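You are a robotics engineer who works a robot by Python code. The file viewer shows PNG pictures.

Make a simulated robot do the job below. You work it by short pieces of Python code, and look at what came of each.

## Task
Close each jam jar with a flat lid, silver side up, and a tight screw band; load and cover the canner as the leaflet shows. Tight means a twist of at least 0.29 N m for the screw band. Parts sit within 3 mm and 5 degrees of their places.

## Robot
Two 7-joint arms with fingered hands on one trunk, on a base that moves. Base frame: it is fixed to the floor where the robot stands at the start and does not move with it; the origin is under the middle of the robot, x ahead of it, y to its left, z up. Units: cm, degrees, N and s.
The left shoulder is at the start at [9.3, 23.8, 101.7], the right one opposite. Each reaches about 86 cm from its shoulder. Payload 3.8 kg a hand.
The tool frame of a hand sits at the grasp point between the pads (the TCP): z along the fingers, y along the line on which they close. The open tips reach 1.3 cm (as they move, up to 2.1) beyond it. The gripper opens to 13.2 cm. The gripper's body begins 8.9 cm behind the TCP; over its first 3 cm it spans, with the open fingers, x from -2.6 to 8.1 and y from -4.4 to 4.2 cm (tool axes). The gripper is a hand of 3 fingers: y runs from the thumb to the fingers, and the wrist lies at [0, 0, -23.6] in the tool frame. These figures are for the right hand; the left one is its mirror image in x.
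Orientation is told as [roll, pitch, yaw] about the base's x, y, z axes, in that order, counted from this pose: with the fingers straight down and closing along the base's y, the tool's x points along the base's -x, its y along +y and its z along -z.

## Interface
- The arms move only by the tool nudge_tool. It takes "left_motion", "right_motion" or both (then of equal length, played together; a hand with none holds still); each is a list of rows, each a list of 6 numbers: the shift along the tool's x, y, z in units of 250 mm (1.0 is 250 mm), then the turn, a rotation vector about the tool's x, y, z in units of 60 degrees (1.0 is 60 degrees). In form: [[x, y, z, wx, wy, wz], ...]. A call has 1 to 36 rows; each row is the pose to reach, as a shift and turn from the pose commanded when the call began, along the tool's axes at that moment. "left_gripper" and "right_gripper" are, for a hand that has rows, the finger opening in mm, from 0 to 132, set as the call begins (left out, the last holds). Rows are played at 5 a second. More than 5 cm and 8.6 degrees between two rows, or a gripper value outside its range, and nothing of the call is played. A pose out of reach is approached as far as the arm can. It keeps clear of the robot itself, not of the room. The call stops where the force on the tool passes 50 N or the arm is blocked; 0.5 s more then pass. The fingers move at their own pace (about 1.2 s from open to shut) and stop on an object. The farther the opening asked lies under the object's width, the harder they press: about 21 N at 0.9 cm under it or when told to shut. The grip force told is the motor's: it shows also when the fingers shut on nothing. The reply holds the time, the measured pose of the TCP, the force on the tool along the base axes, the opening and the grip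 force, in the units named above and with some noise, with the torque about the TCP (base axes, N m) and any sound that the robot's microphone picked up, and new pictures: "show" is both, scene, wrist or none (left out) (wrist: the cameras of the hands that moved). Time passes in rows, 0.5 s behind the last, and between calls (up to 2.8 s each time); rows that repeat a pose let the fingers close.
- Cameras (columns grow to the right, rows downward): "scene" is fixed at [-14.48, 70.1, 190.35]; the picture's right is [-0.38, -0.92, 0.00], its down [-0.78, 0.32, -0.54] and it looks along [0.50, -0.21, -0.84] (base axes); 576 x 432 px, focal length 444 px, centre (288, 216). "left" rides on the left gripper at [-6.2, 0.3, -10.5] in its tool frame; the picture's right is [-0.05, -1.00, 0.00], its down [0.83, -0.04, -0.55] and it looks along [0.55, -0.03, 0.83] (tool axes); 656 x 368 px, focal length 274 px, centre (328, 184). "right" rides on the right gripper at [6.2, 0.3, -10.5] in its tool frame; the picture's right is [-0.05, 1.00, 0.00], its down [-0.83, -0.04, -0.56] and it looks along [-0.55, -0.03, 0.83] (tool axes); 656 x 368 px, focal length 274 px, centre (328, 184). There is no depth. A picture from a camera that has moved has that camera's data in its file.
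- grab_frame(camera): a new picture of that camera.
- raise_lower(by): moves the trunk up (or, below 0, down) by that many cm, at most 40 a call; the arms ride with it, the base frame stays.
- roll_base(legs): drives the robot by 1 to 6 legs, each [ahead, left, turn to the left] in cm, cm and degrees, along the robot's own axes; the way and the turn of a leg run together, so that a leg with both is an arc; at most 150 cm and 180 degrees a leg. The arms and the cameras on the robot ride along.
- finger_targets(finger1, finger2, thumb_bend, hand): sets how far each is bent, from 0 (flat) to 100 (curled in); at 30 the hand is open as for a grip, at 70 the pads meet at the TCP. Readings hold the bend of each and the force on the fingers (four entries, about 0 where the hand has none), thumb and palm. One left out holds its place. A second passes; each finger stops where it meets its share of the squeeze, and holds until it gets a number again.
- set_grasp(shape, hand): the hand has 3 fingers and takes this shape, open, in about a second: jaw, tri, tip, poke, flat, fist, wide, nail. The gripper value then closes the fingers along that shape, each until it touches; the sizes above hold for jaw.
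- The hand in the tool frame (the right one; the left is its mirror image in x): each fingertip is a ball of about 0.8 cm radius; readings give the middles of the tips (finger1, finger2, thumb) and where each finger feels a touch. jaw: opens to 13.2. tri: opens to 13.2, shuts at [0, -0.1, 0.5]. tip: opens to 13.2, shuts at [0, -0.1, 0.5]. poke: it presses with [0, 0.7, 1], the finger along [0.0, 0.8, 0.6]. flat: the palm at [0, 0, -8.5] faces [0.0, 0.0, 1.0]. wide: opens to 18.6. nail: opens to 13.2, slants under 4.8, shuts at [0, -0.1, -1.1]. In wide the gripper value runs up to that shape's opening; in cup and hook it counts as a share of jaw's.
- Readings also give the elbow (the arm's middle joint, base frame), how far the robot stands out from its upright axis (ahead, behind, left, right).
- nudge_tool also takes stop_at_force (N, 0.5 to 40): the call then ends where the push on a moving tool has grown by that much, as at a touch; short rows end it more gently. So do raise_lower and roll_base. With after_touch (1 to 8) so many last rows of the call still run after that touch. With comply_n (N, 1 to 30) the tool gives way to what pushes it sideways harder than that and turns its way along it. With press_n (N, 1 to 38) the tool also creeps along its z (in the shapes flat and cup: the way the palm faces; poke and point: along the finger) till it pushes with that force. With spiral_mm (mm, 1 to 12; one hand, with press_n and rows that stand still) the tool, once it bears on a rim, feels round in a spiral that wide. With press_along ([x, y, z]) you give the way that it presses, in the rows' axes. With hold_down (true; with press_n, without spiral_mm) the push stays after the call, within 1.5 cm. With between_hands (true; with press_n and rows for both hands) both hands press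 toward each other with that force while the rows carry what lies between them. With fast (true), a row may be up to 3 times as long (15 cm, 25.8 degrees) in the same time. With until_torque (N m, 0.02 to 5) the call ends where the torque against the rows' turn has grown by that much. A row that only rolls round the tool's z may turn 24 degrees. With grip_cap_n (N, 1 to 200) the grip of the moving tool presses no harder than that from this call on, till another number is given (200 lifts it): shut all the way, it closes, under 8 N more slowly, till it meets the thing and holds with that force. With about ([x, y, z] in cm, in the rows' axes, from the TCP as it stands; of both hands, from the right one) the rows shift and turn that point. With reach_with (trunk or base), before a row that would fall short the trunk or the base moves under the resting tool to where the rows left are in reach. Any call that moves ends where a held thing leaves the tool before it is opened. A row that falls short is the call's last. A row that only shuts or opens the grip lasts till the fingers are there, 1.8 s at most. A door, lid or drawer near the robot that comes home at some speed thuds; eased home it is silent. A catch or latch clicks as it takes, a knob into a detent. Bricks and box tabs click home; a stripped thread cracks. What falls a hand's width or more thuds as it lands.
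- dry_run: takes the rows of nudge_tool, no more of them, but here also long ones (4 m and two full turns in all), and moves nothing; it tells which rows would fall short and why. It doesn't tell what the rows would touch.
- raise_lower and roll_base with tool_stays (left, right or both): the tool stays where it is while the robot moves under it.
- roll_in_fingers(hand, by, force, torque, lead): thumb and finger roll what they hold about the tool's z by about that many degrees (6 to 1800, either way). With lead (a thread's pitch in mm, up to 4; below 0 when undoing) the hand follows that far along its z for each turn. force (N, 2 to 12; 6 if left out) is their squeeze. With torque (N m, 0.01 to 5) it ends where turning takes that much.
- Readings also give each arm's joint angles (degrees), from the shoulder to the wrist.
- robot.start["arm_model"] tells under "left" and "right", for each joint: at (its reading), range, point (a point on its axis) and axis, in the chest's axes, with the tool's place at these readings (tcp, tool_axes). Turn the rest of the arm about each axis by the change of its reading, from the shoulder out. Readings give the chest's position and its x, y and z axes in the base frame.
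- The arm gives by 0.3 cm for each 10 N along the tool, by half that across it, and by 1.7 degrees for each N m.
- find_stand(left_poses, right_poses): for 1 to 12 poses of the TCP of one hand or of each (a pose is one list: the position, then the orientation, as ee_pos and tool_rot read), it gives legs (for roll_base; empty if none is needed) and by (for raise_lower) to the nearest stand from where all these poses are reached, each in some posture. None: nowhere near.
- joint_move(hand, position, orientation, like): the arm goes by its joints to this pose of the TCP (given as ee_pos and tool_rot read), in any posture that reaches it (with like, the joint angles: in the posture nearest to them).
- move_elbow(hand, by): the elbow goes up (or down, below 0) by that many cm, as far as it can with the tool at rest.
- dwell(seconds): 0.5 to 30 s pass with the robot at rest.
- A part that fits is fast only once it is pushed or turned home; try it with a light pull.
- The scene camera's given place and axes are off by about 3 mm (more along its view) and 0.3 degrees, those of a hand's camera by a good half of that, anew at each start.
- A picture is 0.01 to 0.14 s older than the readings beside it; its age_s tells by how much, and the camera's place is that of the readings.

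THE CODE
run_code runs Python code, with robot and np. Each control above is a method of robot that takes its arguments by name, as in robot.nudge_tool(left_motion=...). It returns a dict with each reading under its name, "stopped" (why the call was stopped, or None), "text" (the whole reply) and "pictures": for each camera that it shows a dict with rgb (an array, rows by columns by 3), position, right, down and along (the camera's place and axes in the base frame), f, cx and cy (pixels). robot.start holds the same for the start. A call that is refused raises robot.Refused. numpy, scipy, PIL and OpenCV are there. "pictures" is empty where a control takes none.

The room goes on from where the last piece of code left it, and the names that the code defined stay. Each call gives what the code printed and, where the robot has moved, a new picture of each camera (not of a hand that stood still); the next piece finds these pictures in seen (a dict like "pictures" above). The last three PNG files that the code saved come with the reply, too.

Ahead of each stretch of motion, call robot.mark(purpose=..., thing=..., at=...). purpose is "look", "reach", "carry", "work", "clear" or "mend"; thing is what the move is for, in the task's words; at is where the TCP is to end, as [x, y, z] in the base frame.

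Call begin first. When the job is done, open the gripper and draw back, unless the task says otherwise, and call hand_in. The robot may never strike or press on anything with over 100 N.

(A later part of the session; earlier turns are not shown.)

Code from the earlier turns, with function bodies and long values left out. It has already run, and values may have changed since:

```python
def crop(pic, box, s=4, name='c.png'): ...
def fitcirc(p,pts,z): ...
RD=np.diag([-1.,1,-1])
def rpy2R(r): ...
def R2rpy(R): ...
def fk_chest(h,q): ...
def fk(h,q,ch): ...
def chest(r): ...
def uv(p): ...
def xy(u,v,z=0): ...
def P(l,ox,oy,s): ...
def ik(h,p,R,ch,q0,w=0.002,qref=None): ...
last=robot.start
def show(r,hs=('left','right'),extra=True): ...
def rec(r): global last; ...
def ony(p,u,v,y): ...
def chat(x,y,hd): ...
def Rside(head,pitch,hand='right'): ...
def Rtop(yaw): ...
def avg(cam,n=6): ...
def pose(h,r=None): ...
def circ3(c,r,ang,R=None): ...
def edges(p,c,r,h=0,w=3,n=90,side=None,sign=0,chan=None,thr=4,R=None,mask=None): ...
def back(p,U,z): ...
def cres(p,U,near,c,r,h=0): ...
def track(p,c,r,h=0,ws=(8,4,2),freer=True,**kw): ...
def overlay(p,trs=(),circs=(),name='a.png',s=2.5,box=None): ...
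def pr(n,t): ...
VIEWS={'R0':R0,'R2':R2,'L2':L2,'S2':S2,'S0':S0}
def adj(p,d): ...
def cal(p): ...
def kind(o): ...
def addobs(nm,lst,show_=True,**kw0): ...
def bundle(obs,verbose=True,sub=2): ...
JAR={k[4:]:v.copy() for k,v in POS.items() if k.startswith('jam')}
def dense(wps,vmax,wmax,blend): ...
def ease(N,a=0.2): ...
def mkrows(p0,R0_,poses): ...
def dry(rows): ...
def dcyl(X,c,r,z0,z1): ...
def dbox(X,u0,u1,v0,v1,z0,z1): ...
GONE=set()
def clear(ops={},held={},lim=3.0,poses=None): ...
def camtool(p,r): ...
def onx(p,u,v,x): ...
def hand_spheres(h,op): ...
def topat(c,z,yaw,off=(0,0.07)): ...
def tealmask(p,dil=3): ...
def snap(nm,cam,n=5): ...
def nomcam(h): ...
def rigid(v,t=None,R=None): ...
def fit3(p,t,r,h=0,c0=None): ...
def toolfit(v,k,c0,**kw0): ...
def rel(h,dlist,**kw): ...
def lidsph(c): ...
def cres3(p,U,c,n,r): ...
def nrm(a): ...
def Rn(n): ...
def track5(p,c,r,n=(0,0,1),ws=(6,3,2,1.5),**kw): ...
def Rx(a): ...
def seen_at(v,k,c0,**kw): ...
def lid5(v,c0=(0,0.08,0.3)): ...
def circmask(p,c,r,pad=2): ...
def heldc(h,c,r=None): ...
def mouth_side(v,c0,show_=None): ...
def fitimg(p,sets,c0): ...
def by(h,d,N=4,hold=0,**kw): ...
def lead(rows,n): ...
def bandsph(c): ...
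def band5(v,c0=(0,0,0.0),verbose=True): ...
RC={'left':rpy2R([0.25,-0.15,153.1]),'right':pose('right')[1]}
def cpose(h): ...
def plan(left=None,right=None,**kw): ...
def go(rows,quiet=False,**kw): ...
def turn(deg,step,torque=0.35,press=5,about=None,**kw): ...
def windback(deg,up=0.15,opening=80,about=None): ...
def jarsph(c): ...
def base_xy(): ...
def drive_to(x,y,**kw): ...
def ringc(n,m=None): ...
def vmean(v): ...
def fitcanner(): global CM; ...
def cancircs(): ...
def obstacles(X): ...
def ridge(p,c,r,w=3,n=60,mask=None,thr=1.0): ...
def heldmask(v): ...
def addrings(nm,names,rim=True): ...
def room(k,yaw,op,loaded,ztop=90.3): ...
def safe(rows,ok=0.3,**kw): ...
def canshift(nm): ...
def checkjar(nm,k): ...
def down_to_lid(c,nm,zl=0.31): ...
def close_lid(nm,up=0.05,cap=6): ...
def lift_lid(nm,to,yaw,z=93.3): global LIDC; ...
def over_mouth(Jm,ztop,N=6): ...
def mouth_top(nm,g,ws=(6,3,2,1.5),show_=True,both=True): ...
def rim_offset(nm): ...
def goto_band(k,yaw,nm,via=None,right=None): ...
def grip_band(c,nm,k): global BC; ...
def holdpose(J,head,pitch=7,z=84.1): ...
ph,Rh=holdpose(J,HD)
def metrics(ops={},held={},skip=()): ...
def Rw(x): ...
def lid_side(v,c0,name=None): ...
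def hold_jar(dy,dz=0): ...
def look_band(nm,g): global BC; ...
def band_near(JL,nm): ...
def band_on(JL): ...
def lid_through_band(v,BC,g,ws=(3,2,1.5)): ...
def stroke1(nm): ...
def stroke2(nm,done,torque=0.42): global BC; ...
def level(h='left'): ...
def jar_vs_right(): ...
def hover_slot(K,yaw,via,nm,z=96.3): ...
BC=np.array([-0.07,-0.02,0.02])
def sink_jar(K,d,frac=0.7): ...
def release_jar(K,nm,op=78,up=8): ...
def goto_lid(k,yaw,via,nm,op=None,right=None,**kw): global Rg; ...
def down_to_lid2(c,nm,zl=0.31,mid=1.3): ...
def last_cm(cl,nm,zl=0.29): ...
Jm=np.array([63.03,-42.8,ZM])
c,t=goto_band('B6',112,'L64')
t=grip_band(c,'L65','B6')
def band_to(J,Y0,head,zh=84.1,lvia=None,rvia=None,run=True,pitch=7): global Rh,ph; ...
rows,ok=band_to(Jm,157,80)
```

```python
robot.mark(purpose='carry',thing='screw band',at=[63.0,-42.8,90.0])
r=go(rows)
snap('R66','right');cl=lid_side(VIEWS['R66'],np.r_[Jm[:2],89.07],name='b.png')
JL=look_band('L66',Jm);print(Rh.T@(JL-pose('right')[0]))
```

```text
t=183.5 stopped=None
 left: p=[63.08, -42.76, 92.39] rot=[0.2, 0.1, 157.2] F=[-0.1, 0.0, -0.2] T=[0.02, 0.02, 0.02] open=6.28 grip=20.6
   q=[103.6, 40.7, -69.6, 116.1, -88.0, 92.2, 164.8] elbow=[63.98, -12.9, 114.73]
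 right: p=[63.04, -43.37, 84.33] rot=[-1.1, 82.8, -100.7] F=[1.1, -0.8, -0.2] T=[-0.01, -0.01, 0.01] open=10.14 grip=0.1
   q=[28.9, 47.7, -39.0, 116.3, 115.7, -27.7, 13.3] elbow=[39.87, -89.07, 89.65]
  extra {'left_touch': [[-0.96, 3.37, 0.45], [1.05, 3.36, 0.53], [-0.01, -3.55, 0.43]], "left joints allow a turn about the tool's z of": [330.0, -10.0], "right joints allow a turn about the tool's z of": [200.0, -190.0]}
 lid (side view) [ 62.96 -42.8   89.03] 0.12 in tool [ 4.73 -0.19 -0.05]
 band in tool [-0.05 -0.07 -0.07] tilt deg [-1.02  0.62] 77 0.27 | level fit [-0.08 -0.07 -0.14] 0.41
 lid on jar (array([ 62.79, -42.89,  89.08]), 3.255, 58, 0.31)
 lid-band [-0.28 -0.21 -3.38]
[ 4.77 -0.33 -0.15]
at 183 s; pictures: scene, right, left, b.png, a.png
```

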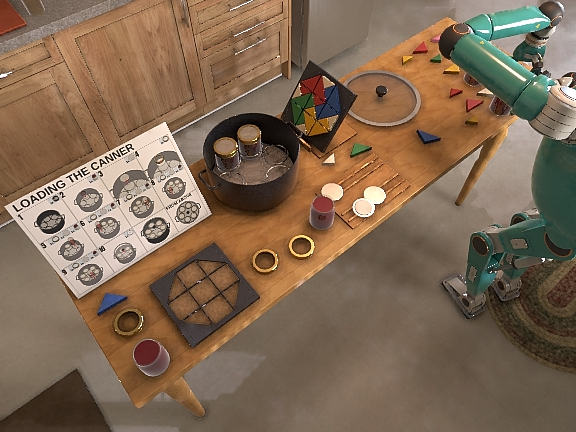

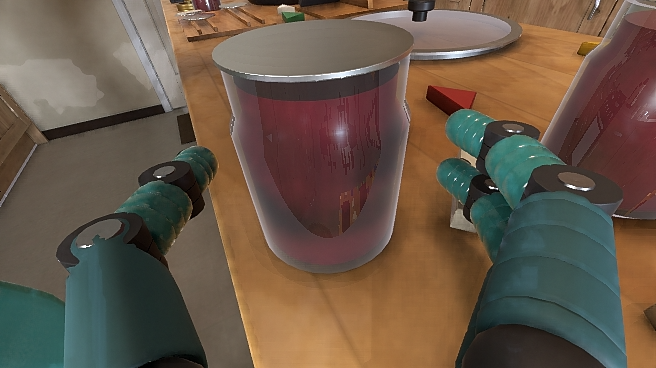

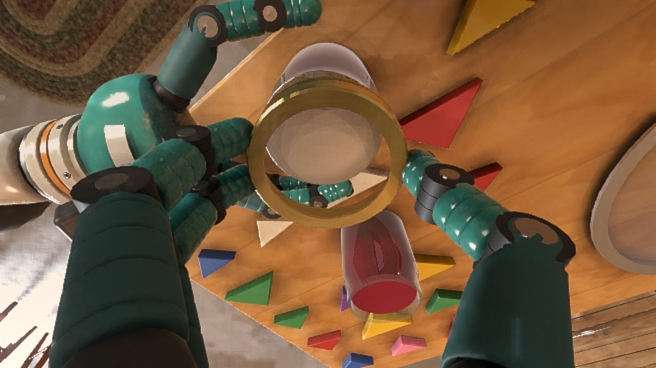

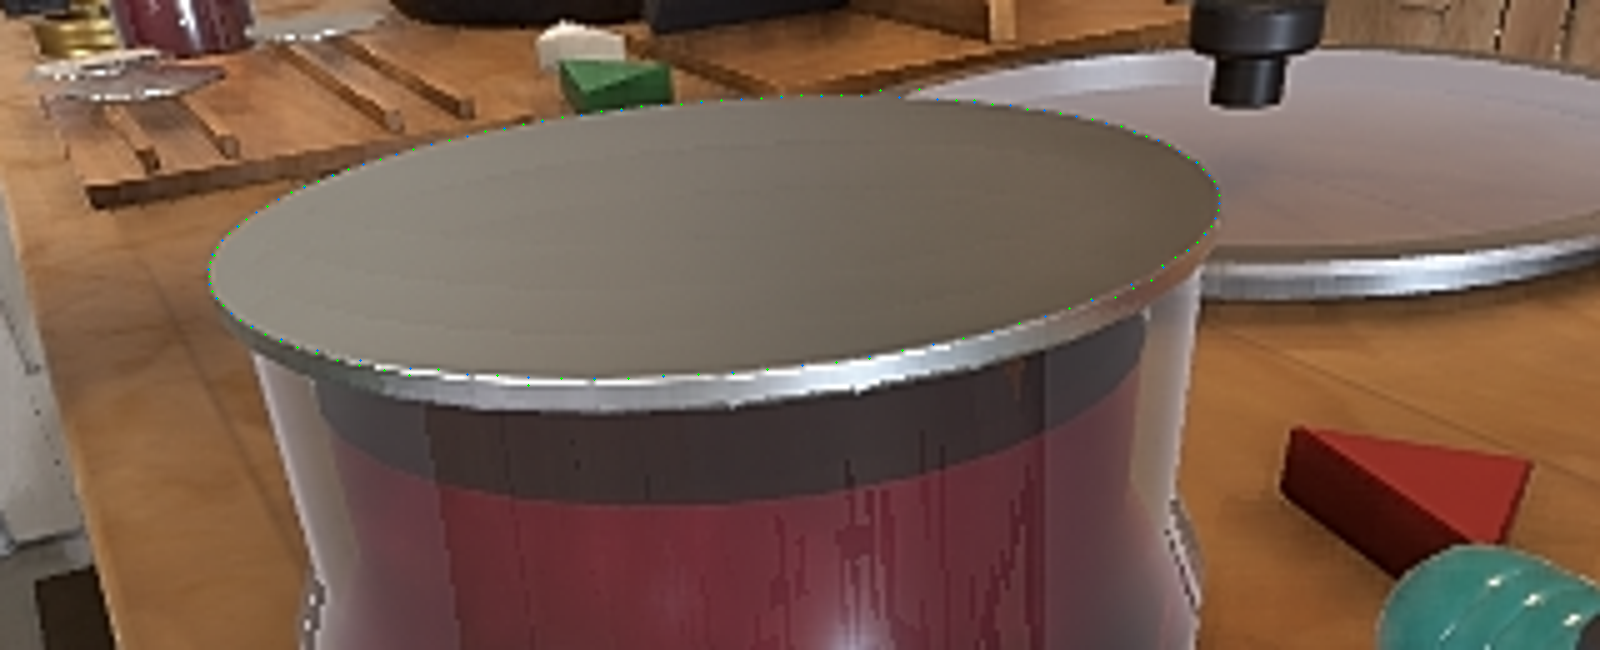

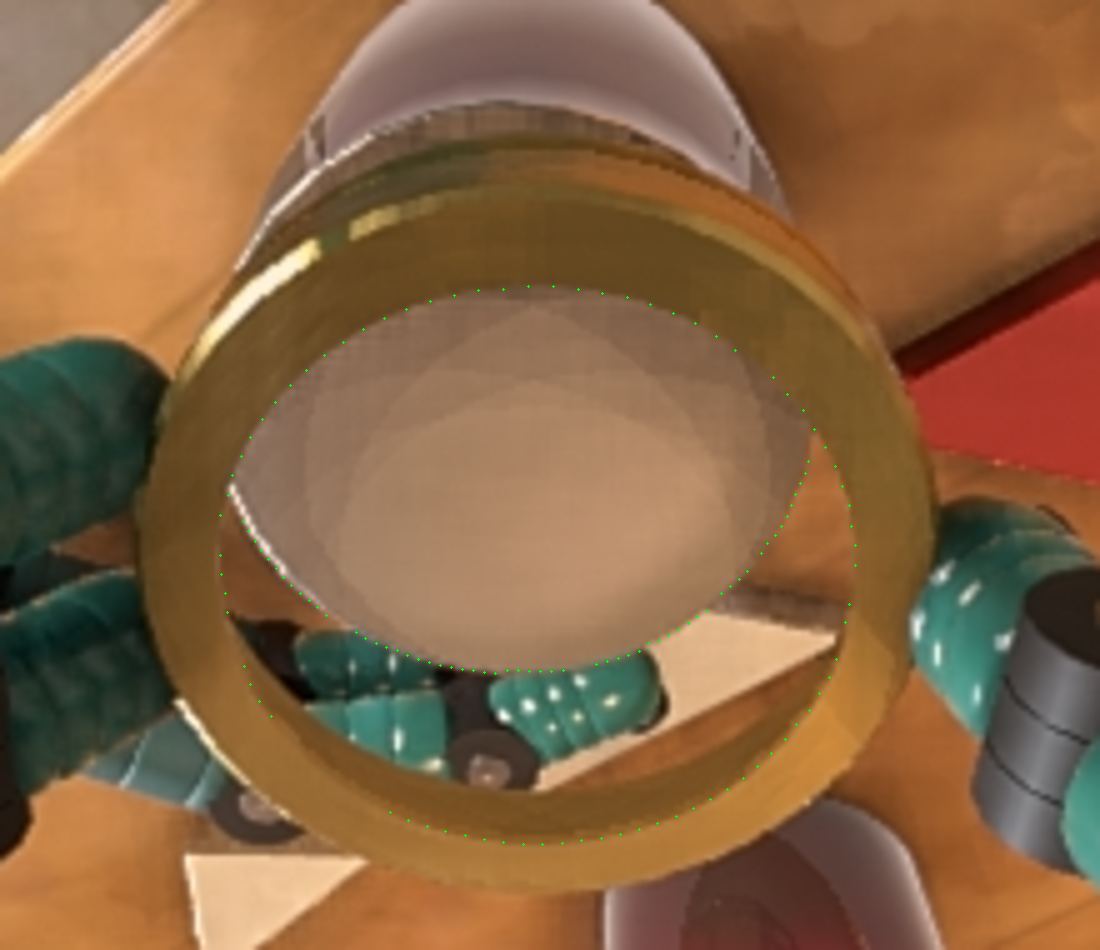

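```python
robot.mark(purpose='reach',thing='jam jar',at=[float(x) for x in pose('right')[0]])
r=hold_jar(0.0)
JL=look_band('L67',JL)
robot.mark(purpose='carry',thing='screw band',at=[float(JL[0]),float(JL[1]),90.0])
JL=band_near(JL,'L68')
```

```text
t=185.2 stopped=None
 right: p=[63.23, -43.4, 84.3] rot=[-0.7, 83.2, -100.4] F=[1.3, 0.2, -0.1] T=[-0.02, 0.03, 0.03] open=6.35 grip=19.9
   q=[28.5, 47.2, -38.5, 116.0, 116.1, -28.1, 12.6] elbow=[39.87, -88.86, 89.46]
  extra {'left_mean force': [-0.22, -0.02, -0.19], 'left_touch': [[-0.9, 3.36, 0.48], [1.0, 3.45, 0.58], [0.02, -3.49, 0.38]], 'right_mean force': [0.52, -0.03, 0.06], 'right_touch': [[1.15, 3.1, 0.44], [-1.1, 3.23, 0.64], [0.0, -3.83, 0.52]], "right joints allow a turn about the tool's z of": [200.0, -190.0]}
[[1.18, 3.8, 0.5], [-1.11, 3.69, 0.5], [-0.01, -4.43, 0.37]] [10.8, 10.7, 0.0, 0.1, 19.5, 0.0]
 band in tool [-0.05 -0.07 -0.07] tilt deg [-0.98  0.6 ] 73 0.26 | level fit [-0.08 -0.07 -0.15] 0.39
 lid on jar (array([ 62.71, -42.95,  89.08]), 3.255, 60, 0.26)
 lid-band [-0.39 -0.24 -3.36]
[62.76, -43.15, 90.85] [0.2, 0.0, 157.2] [0.5, -0.4, 0.5] [10.4, 10.5, 0.0, 0.0, 19.4, 0.0]
 band in tool [-0.04 -0.07 -0.  ] tilt deg [0.82 0.35] 80 0.31 | level fit [-0.02 -0.07  0.04] 0.35
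 lid on jar (array([ 62.75, -42.97,  89.08]), 3.255, 46, 0.38)
 lid-band [-0.    0.1  -1.77]
at 186 s; pictures: scene, right, left, a.png
```

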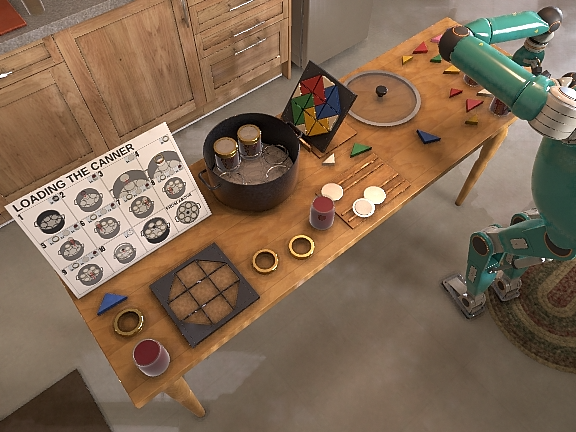

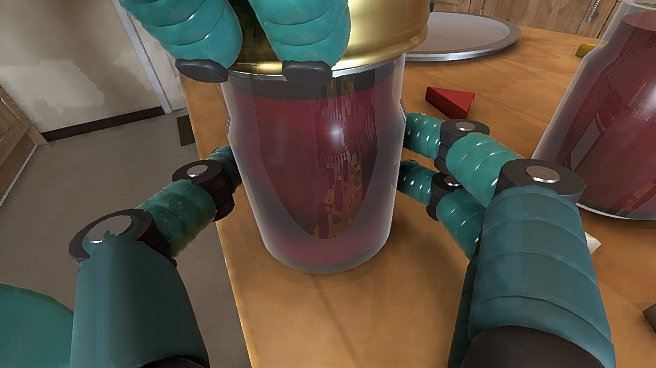

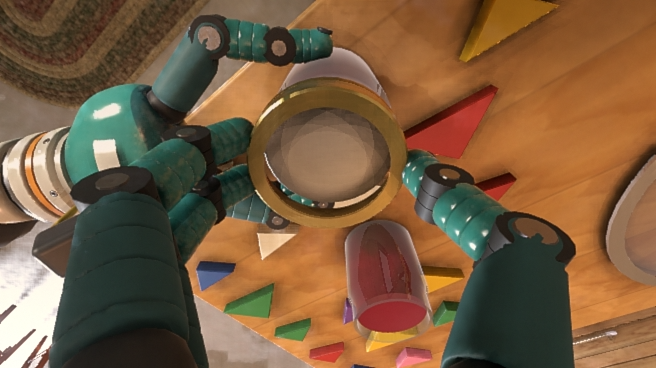

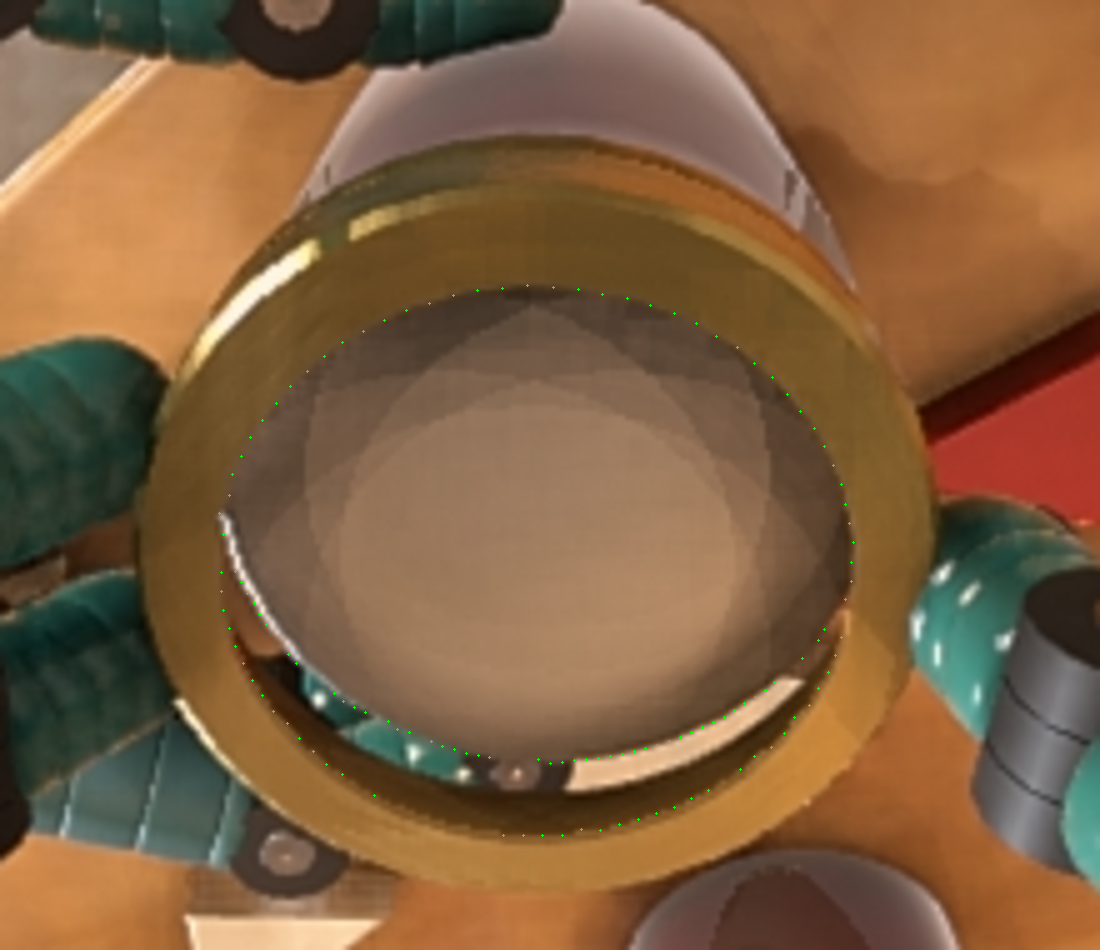

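```python
BC=np.array([-0.04,-0.07,-0.04])
r=band_on(JL+[0.05,0,0]);snap('L69','left');band5(VIEWS['L69'],BC)
```

```text
t=188.0 stopped=stopped in row 5 (left hand): the force on the tool changed by as much as was asked; the commanded pose now lies on the row's line, as far along as the tool got
 left: p=[62.95, -43.0, 90.42] rot=[0.4, -0.2, 157.2] F=[-0.4, 0.8, 2.9] T=[-0.06, 0.05, 0.02] open=6.28 grip=20.7
   q=[101.8, 40.0, -71.2, 116.2, -90.5, 90.8, 165.0] elbow=[64.19, -13.03, 113.41]
  extra {'left_touch': [[-0.89, 3.43, 0.45], [1.04, 3.35, 0.43], [0.09, -3.49, 0.41]], "left joints allow a turn about the tool's z of": [330.0, 0.0], 'stopped in row 5 (left hand)': "the force on the tool changed by as much as was asked; the commanded pose now lies on the row's line, as far along as the tool got"}
band top [ 62.94 -42.92  90.46]
 band in tool [-0.   -0.08 -0.01] tilt deg [ 4.48 -0.05] 87 0.25 | level fit [ 0.13 -0.09  0.32] 1.14
at 188 s; pictures: scene, left
```

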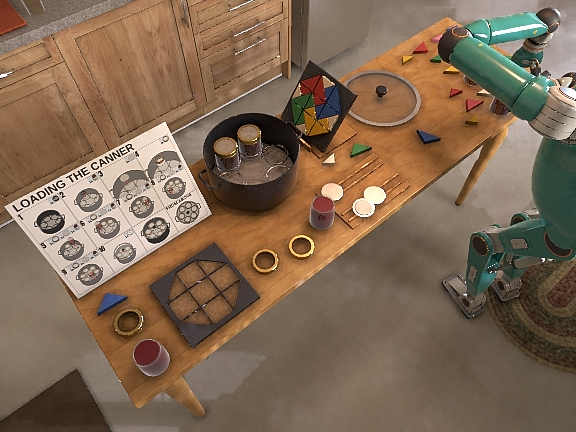

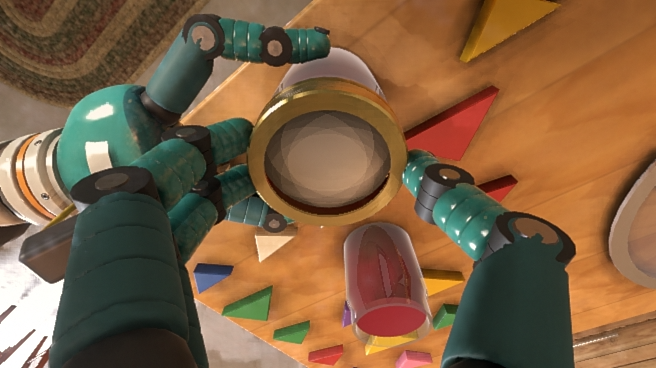

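```python
snap('R69','right');crop(VIEWS['R69'],(170,0,490,130),s=5,name='b.png')
c3,n,t=band5(VIEWS['L69'],BC);BCt=RD@t['c']
tl=lid_through_band(VIEWS['L69'],BCt,JL);overlay(VIEWS['L69'],[t,tl],box=(220,50,440,240),s=5)
print(heldc('left',BCt),pose('left')[1]@n, last['right_ee_pos'],last['right_tool_rot'])
```

```text
band in tool [-0.   -0.08 -0.01] tilt deg [ 4.48 -0.04] 87 0.25 | level fit [ 0.13 -0.09  0.32] 1.14
 lid on jar (array([ 62.9 , -42.91,  89.08]), 3.255, 28, 0.16)
 lid-band [-0.08  0.02 -1.35]
[ 62.98 -42.93  90.43] [ 0.08 -0.02  1.  ] [63.2, -43.37, 84.3] [-0.5, 83.3, -100.3]
at 188 s; pictures: b.png, a.png
```

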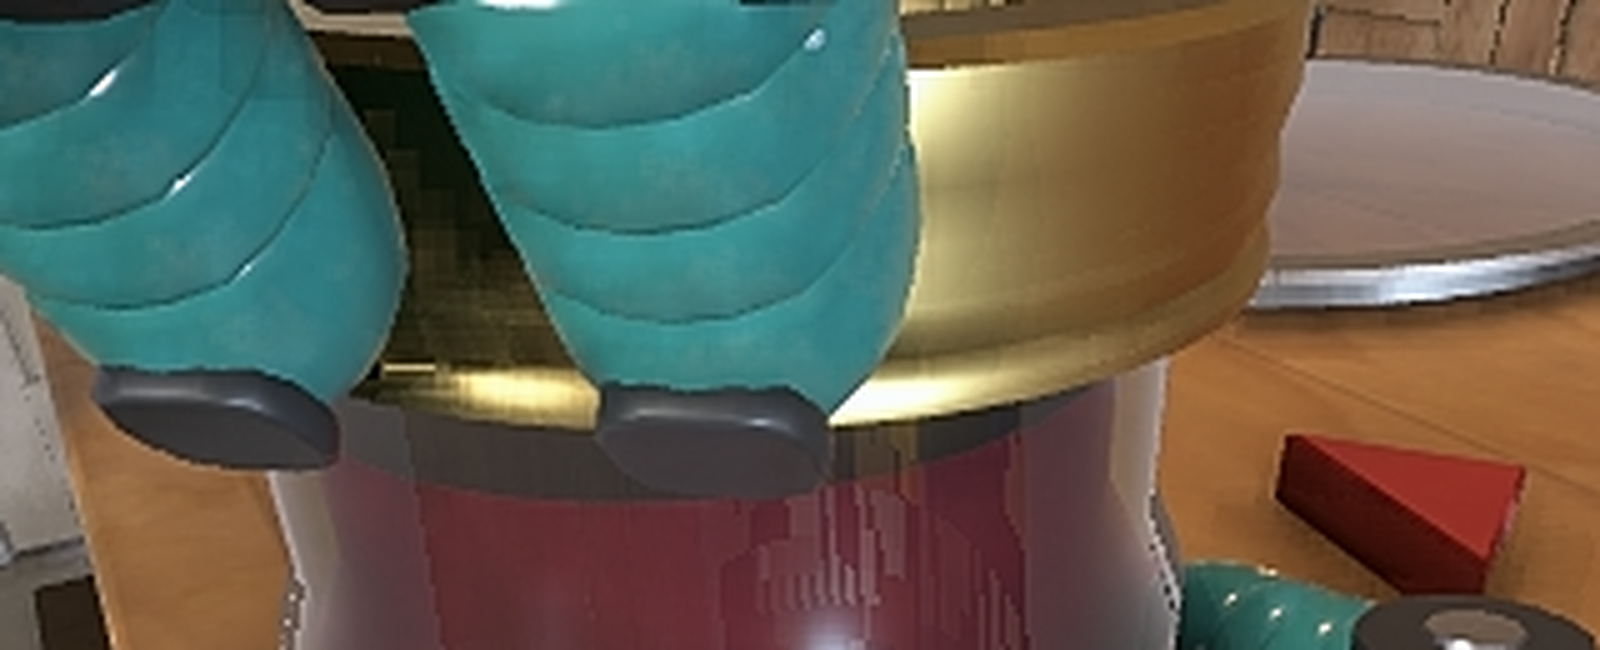

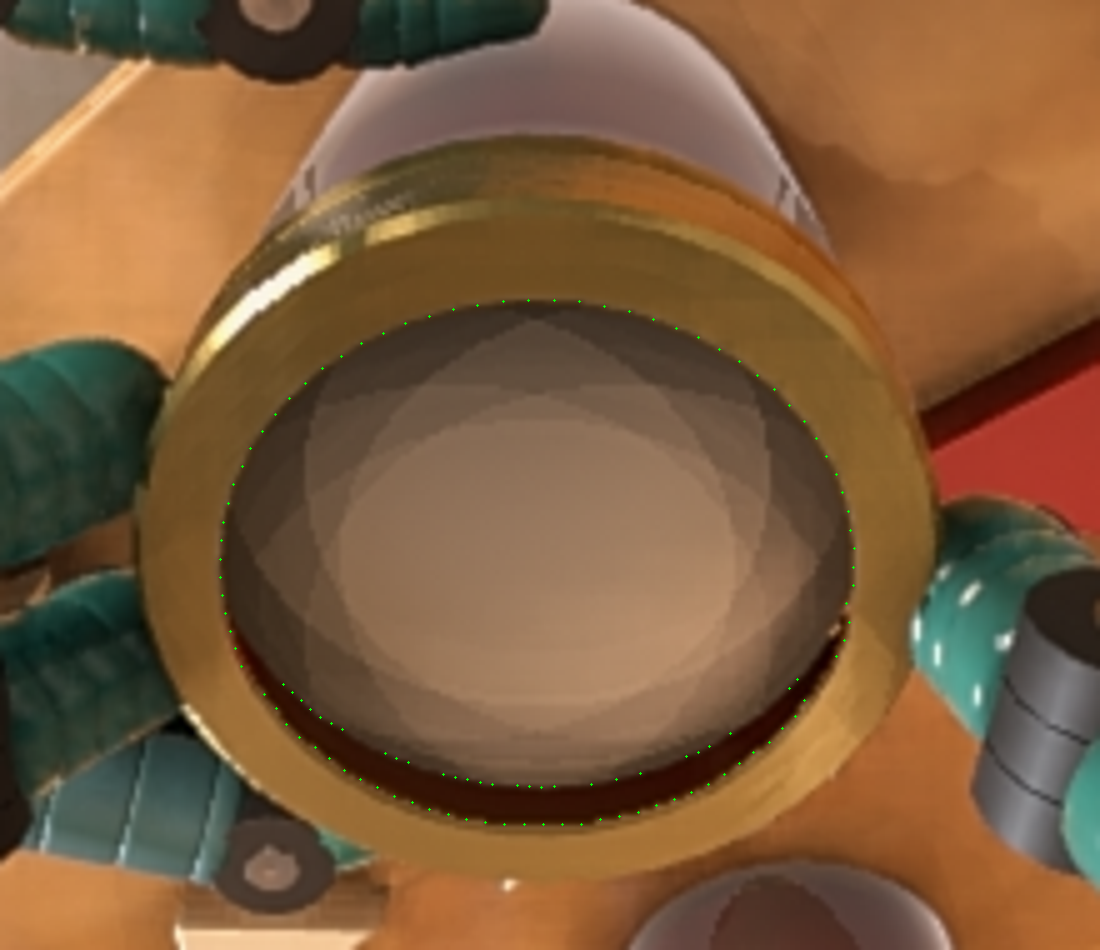

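```python
robot.mark(purpose='mend',thing='screw band',at=[62.8,-42.95,90.0])
r=rel('left',[[-0.05,0,-0.15],[-0.15,0,-0.15],[-0.15,0,-0.1]],quiet=True);print(r['left_ee_pos'],r['left_tool_rot'],r['left_wrist_force'])
snap('L70','left');c3,n,t=band5(VIEWS['L70'],BC);BCt=RD@t['c']
tl=lid_through_band(VIEWS['L70'],BCt,JL);overlay(VIEWS['L70'],[t,tl],box=(220,50,440,240),s=5)
```

```text
[62.91, -42.86, 90.38] [0.3, -0.1, 157.2] [0.3, -0.2, -0.5]
 band in tool [-0.02 -0.08  0.01] tilt deg [1.91 0.15] 86 0.26 | level fit [ 0.04 -0.08  0.14] 0.51
 lid on jar None
at 189 s; pictures: scene, a.png
```

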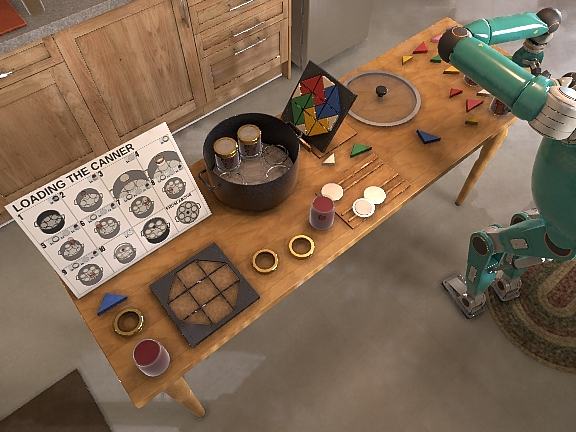

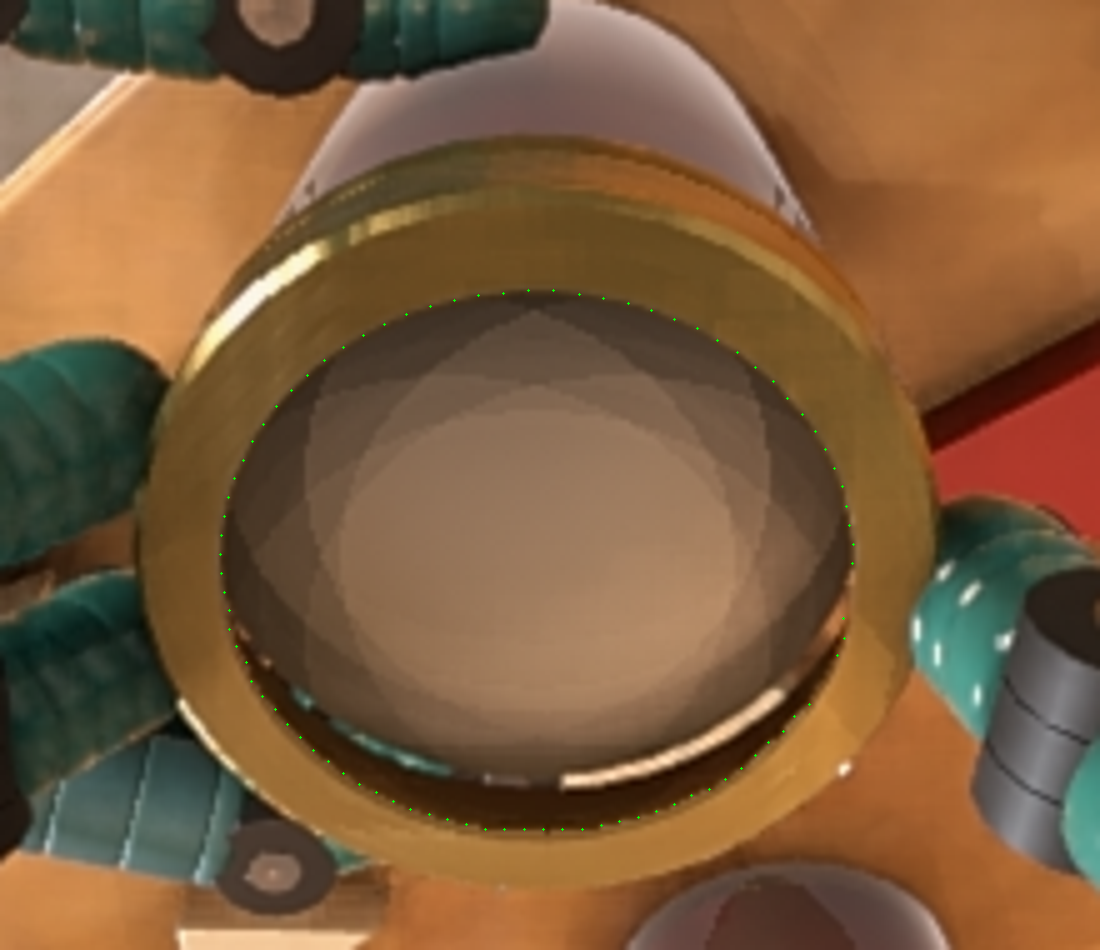

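```python
robot.mark(purpose='carry',thing='screw band',at=[62.8,-42.9,90.0])
r=rel('left',[[-0.1,0,0.0]]+[[-0.1,0,z] for z in np.arange(0.12,0.9,0.13)],stop_at_force=4);print('band top',heldc('left',BC))
snap('L71','left');c3,n,t=band5(VIEWS['L71'],BC);overlay(VIEWS['L71'],[t],box=(220,50,440,240),s=5)
```

```text
t=190.9 stopped=stopped in row 7 (left hand): the force on the tool changed by as much as was asked; the commanded pose now lies on the row's line, as far along as the tool got
 left: p=[62.7, -42.93, 89.97] rot=[0.2, -0.1, 157.2] F=[0.6, -0.8, -0.3] T=[0.05, 0.0, -0.02] open=6.29 grip=20.4
   q=[101.4, 39.8, -71.6, 116.6, -91.3, 90.7, 165.5] elbow=[64.21, -12.83, 113.4]
  extra {'left_touch': [[-0.86, 3.44, 0.56], [0.95, 3.29, 0.54], [0.01, -3.59, 0.47]], "left joints allow a turn about the tool's z of": [330.0, 0.0], 'stopped in row 7 (left hand)': "the force on the tool changed by as much as was asked; the commanded pose now lies on the row's line, as far along as the tool got"}
band top [ 62.69 -42.85  90.01]
 band in tool [-0.03 -0.11 -0.01] tilt deg [ 1.05 -0.48] 84 0.23 | level fit [-0.   -0.1   0.05] 0.37
at 191 s; pictures: scene, left, a.png
```

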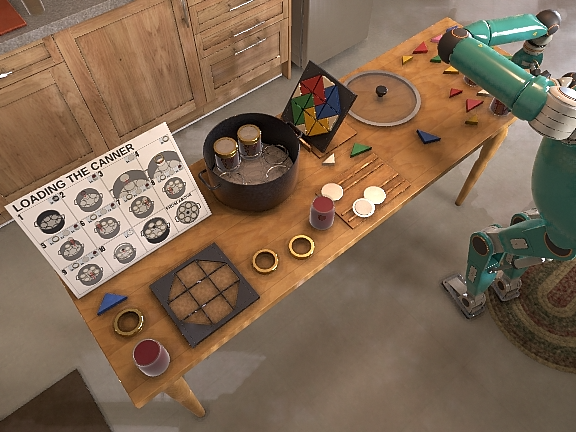

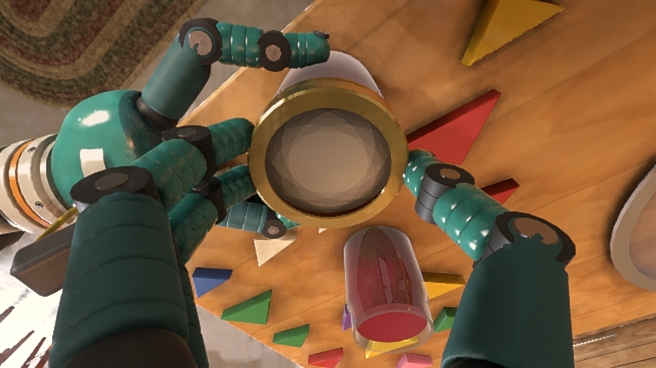

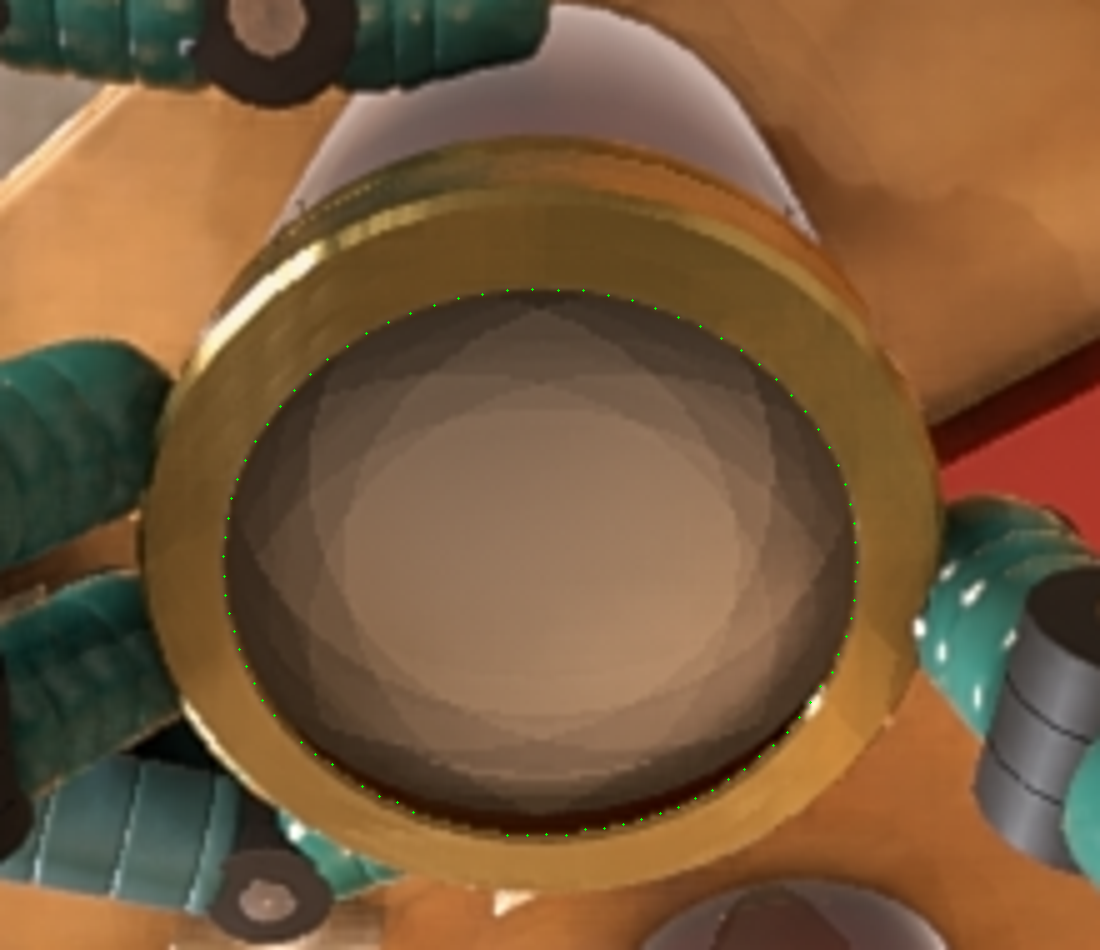

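```python
BC=np.array([-0.04,-0.09,-0.03])
robot.mark(purpose='work',thing='screw band',at=[62.8,-42.9,89.2])
r,d1=stroke1('L72')
```

```text
t=195.6 stopped=None
 left: p=[62.69, -42.86, 89.34] rot=[0.0, -0.1, -171.5] F=[-0.1, 0.2, 3.0] T=[0.03, 0.04, 0.06] open=6.29 grip=21.3
   q=[101.3, 39.7, -72.6, 116.5, -91.8, 89.9, -163.0] elbow=[64.1, -13.05, 113.05]
  extra {'left_touch': [[-0.91, 3.44, 0.49], [0.98, 3.29, 0.52], [-0.03, -3.63, 0.39]], "left joints allow a turn about the tool's z of": [0.0, -340.0]}
t=195.6 stopped=None
 right: p=[63.16, -43.45, 84.21] rot=[-0.5, 83.1, -100.2] F=[-0.3, -0.5, 0.8] T=[-0.07, 0.04, -0.03] open=6.35 grip=19.3
   q=[28.5, 47.2, -38.6, 116.1, 116.0, -28.0, 12.7] elbow=[39.81, -88.92, 89.58]
 turned 328.5 sank 0.63 [11.2, 9.9, 0.0, 0.1, 20.1, 0.1] [9.4, 10.1, 0.1, 0.0, 19.6, 0.0]
 band in tool [-0.06 -0.14 -0.15] tilt deg [ 0.05 -0.07] 89 0.12 | level fit [-0.06 -0.14 -0.15] 0.13
band top [ 62.62 -42.73  89.49]
at 196 s; pictures: scene, left
```

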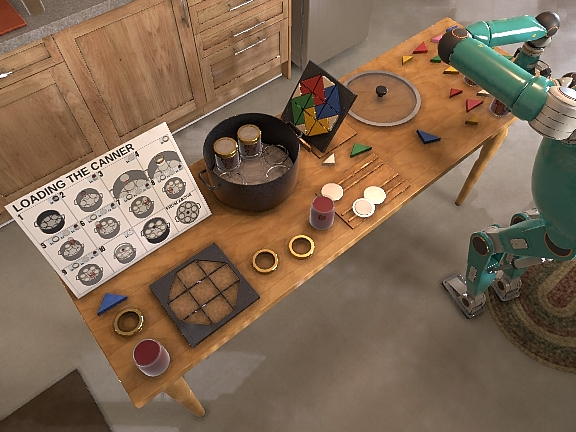

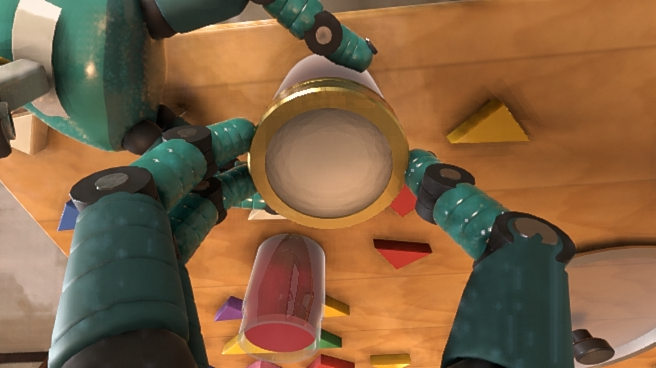

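```python
r=stroke2('L73',d1)
snap('L74','left');c3,n,t=band5(VIEWS['L74'],BC);print('band top',heldc('left',c3))
```

```text
t=200.1 stopped=None
 left: p=[62.72, -43.11, 89.35] rot=[0.0, 0.0, 153.8] F=[0.1, 0.5, 0.6] T=[-0.02, -0.02, -0.01] open=7.98 grip=0.0
   q=[96.4, 37.8, -67.3, 116.4, -94.7, 95.1, 161.9] elbow=[64.04, -12.89, 110.46]
  extra {"left joints allow a turn about the tool's z of": [330.0, -10.0]}
 band in tool [-0.1  -0.23 -0.14] tilt deg [0.06 0.13] 90 0.13 | level fit [-0.09 -0.24 -0.13] 0.14
 regrip shift [-0.   -0.13 -0.01]
[0.6, 0.9, 0.2] [5.2, 4.0, 0.1, 0.0, 10.4, 0.0]
t=206.0 stopped=stopped in row 22 (left hand): the torque grew by the amount asked; the commanded pose is now the measured one
 left: p=[62.7, -43.01, 89.13] rot=[-0.4, 0.3, 17.3] F=[0.8, -0.6, 0.3] T=[0.17, 0.06, 0.15] open=6.29 grip=20.7
   q=[98.1, 39.1, -69.8, 116.8, -93.7, 92.3, 25.5] elbow=[63.93, -12.83, 111.76]
  extra {'left_touch': [[-1.14, 3.39, 0.5], [1.05, 3.43, 0.5], [-0.12, -3.59, 0.45]], "left joints allow a turn about the tool's z of": [190.0, -150.0], 'stopped in row 22 (left hand)': 'the torque grew by the amount asked; the commanded pose is now the measured one'}
t=206.0 stopped=stopped in row 22 (left hand): the torque grew by the amount asked; the commanded pose is now the measured one
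 right: p=[63.17, -43.43, 84.21] rot=[-0.4, 83.1, -101.2] F=[-0.8, 1.6, 0.3] T=[-0.02, 0.02, -0.2] open=6.35 grip=19.2
   q=[28.2, 47.4, -39.1, 116.7, 115.1, -26.4, 13.4] elbow=[39.35, -89.08, 89.76]
 turned 136.0 total 464.5
 band in tool [-0.08 -0.06 -0.09] tilt deg [-0.5   0.66] 86 0.38 | level fit [-0.1  -0.06 -0.14] 0.46
band top [ 62.81 -43.04  89.27]
at 206 s; pictures: scene, left
```

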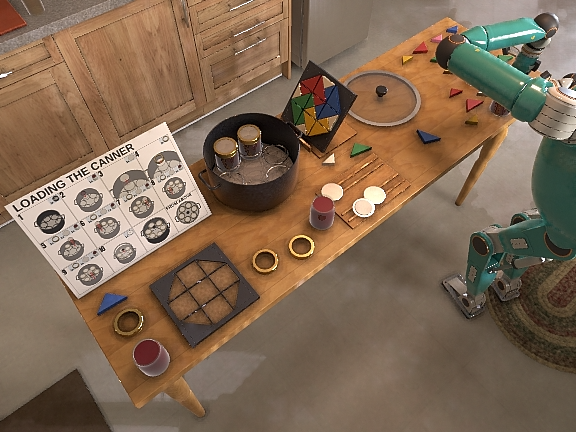

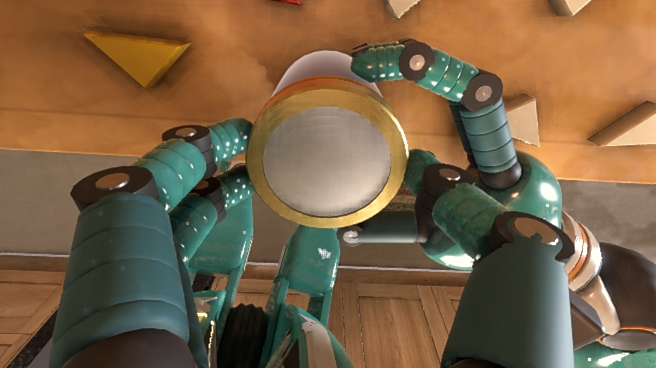

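```python
BC=np.array([-0.08,-0.06,-0.09])
level();RC['right']=pose('right')[1];GONE.add('J5')
pl,Rl=cpose('left');pr_,Rr=cpose('right')
J6=JAR['J6'];ph6,Rh6=holdpose(J6,60,7,84.2)
left=[(pl+[0,0,7.5],Rl),(np.r_[base_xy()+[39,17.5],104.8],Rtop(90))]
right=[(pr_-5.5*Rr[:,2]+[0,0,0.3],Rr),(np.array([69,-50.3,85.2]),Rside(68,7)),(ph6-5.6*Rh6[:,2]+[0,0,0.3],Rh6),(ph6,Rh6)]
rows=plan(left=left,right=right,vmax=2.4,blend=0.8)
print(safe(rows,ops={'right':10.2},held={'left':jarsph(BC)}),len(rows['left_motion']));jar_vs_right()
print({k:round(v,1) for k,v in metrics(ops={'right':10.2},held={'left':jarsph(BC)}).items() if v<3 or k[1]=='wrist'})
for (a,_),(b,_) in zip(plan.poses['left'],plan.poses['right']): print(a,b)
```

```text
clear left {'table': (0.9, 1)}
 clear right {'table': (2.2, 15), 'J6': (1.2, 15)}
 hands apart 1.2 1
True 15
 jar to right hand 0.9
{('left', 'table'): np.float64(0.9), ('left', 'wrist'): np.float64(36.9), ('right', 'table'): np.float64(2.2), ('right', 'J6'): np.float64(1.2), ('right', 'wrist'): np.float64(38.0), 'apart': np.float64(1.2)}
[ 62.7  -43.01  89.99] [ 63.03 -44.18  84.35]
[ 62.7  -43.01  91.4 ] [ 62.79 -45.41  84.56]
[ 62.7  -43.01  93.37] [ 62.47 -47.13  84.87]
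[ 62.71 -42.92  95.57] [ 62.86 -48.62  85.12]
[ 62.84 -41.98  97.07] [ 64.44 -49.3   85.18]
[ 63.07 -40.22  97.98] [ 66.43 -49.74  85.19]
[ 63.31 -38.42  98.85] [ 68.43 -50.08  85.2 ]
[ 63.55 -36.62  99.72] [ 70.43 -49.99  85.21]
[ 63.79 -34.85 100.57] [ 72.4  -49.58  85.22]
[ 64.03 -33.05 101.44] [ 74.4  -49.16  85.23]
[ 64.27 -31.25 102.31] [ 76.21 -48.48  85.17]
[ 64.51 -29.44 103.18] [ 77.5  -47.12  84.92]
[ 64.72 -27.9  103.93] [ 78.37 -45.62  84.62]
[ 64.87 -26.76 104.48] [ 79.01 -44.52  84.39]
[ 64.96 -26.1  104.8 ] [ 79.38 -43.88  84.26]
at 206 s; pictures: scene
```

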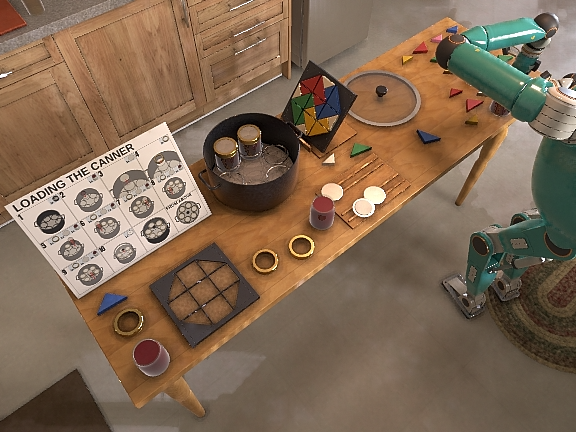

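```python
robot.mark(purpose='carry',thing='closed jam jar',at=[66.2,54.6,90.2])
r=go(lead(rows,2),right_gripper=102)
snap('R75','right');ms=mouth_side(VIEWS['R75'],J6,show_='b.png');print(pose('right')[1].T@(ms-pose('right')[0]))
snap('L75','left');c3,n,t=band5(VIEWS['L75'],BC)
```

```text
t=211.1 stopped=None
 left: p=[64.94, -25.85, 104.68] rot=[-0.2, 0.2, 89.8] F=[0.3, -0.2, -4.4] T=[0.01, -0.01, 0.0] open=6.35 grip=20.8
   q=[104.9, 72.6, -55.7, 121.3, -70.0, 101.7, 76.0] elbow=[55.38, 1.54, 121.32]
 right: p=[79.25, -43.68, 84.12] rot=[-1.3, 83.3, -120.8] F=[0.0, -0.8, 0.3] T=[-0.01, -0.02, 0.01] open=10.11 grip=0.0
   q=[42.5, 41.9, -42.4, 99.5, 111.3, -11.8, 23.2] elbow=[46.93, -85.16, 89.94]
  extra {'left_touch': [[-0.97, 3.38, 0.48], [1.09, 3.42, 0.5], [0.01, -3.56, 0.39]], "left joints allow a turn about the tool's z of": [250.0, -100.0], "right joints allow a turn about the tool's z of": [190.0, -200.0]}
 mouth (side view) [ 79.26 -43.31  88.74] med 0.15
[ 4.63 -0.18 -0.22]
 band in tool [-0.06 -0.02 -0.02] tilt deg [-1.23  1.68] 79 0.37 | level fit [-0.1  -0.03 -0.14] 0.69
at 211 s; pictures: scene, right, left, b.png
```

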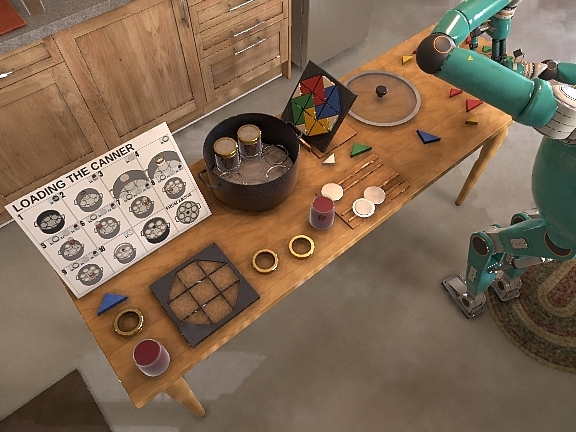

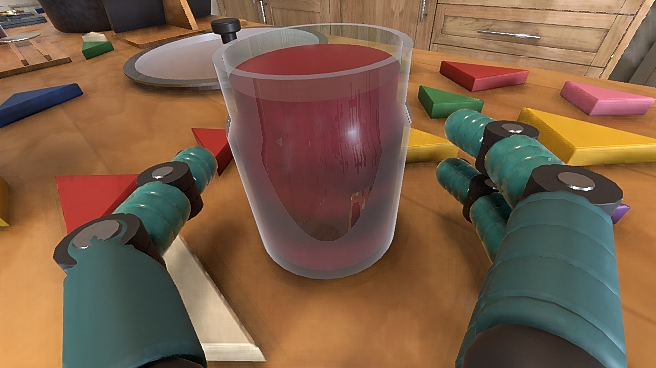

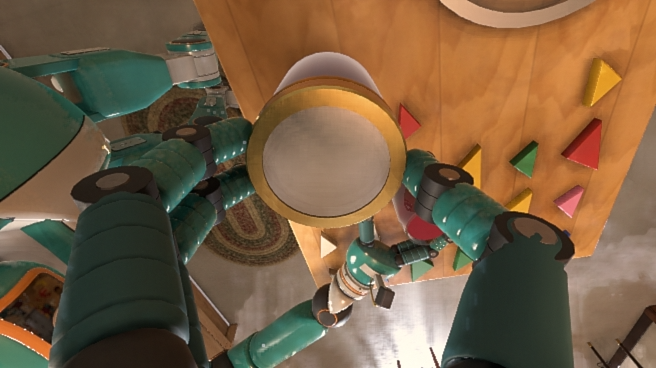

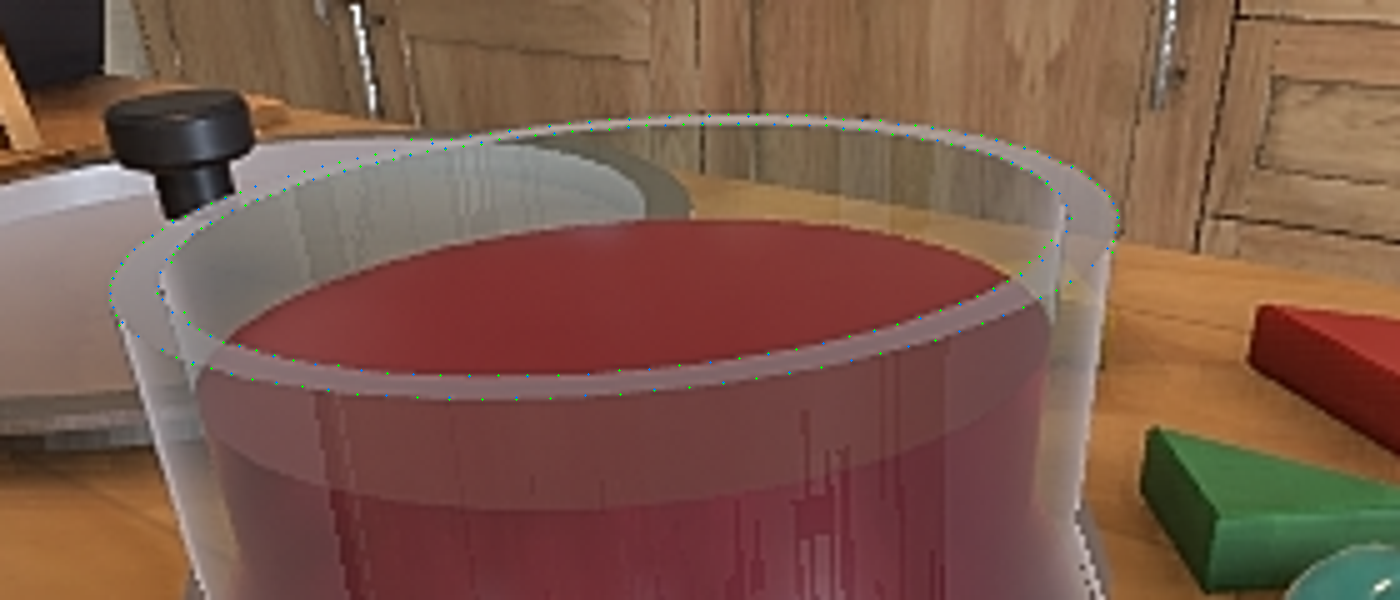

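```python
robot.mark(purpose='reach',thing='jam jar',at=[float(x) for x in pose('right')[0]])
r=hold_jar(0.0,-0.05)
snap('R76','right');ms=mouth_side(VIEWS['R76'],ms);MJ=pose('right')[1].T@(ms-pose('right')[0]);print(MJ)
UPJ=pose('right')[1].T@np.array([0,0,1.]);ZG=pose('right')[0][2];print(UPJ,ZG)
```

```text
t=213.2 stopped=None
 right: p=[79.24, -43.77, 84.28] rot=[-1.1, 83.3, -120.6] F=[0.9, -0.4, 0.1] T=[-0.01, 0.0, -0.03] open=6.25 grip=17.5
   q=[42.6, 42.1, -42.4, 99.6, 111.3, -11.8, 23.4] elbow=[46.96, -85.02, 90.34]
  extra {'left_mean force': [0.29, 0.18, -4.31], 'left_touch': [[-0.92, 3.42, 0.48], [0.94, 3.41, 0.47], [-0.01, -3.53, 0.44]], 'right_mean force': [1.44, -0.08, -0.13], 'right_touch': [[1.17, 3.05, 0.51], [-1.12, 3.09, 0.45], [-0.03, -3.85, 0.44]], "right joints allow a turn about the tool's z of": [190.0, -200.0]}
[[1.15, 3.62, 0.51], [-1.18, 3.59, 0.48], [0.06, -4.35, 0.42]] [9.0, 9.4, 0.0, 0.0, 17.1, 0.0]
 mouth (side view) [ 79.19 -43.27  88.79] med 0.13
[ 4.53 -0.3  -0.11]
[ 0.99 -0.   -0.12] 84.28
at 213 s; pictures: scene, right
```

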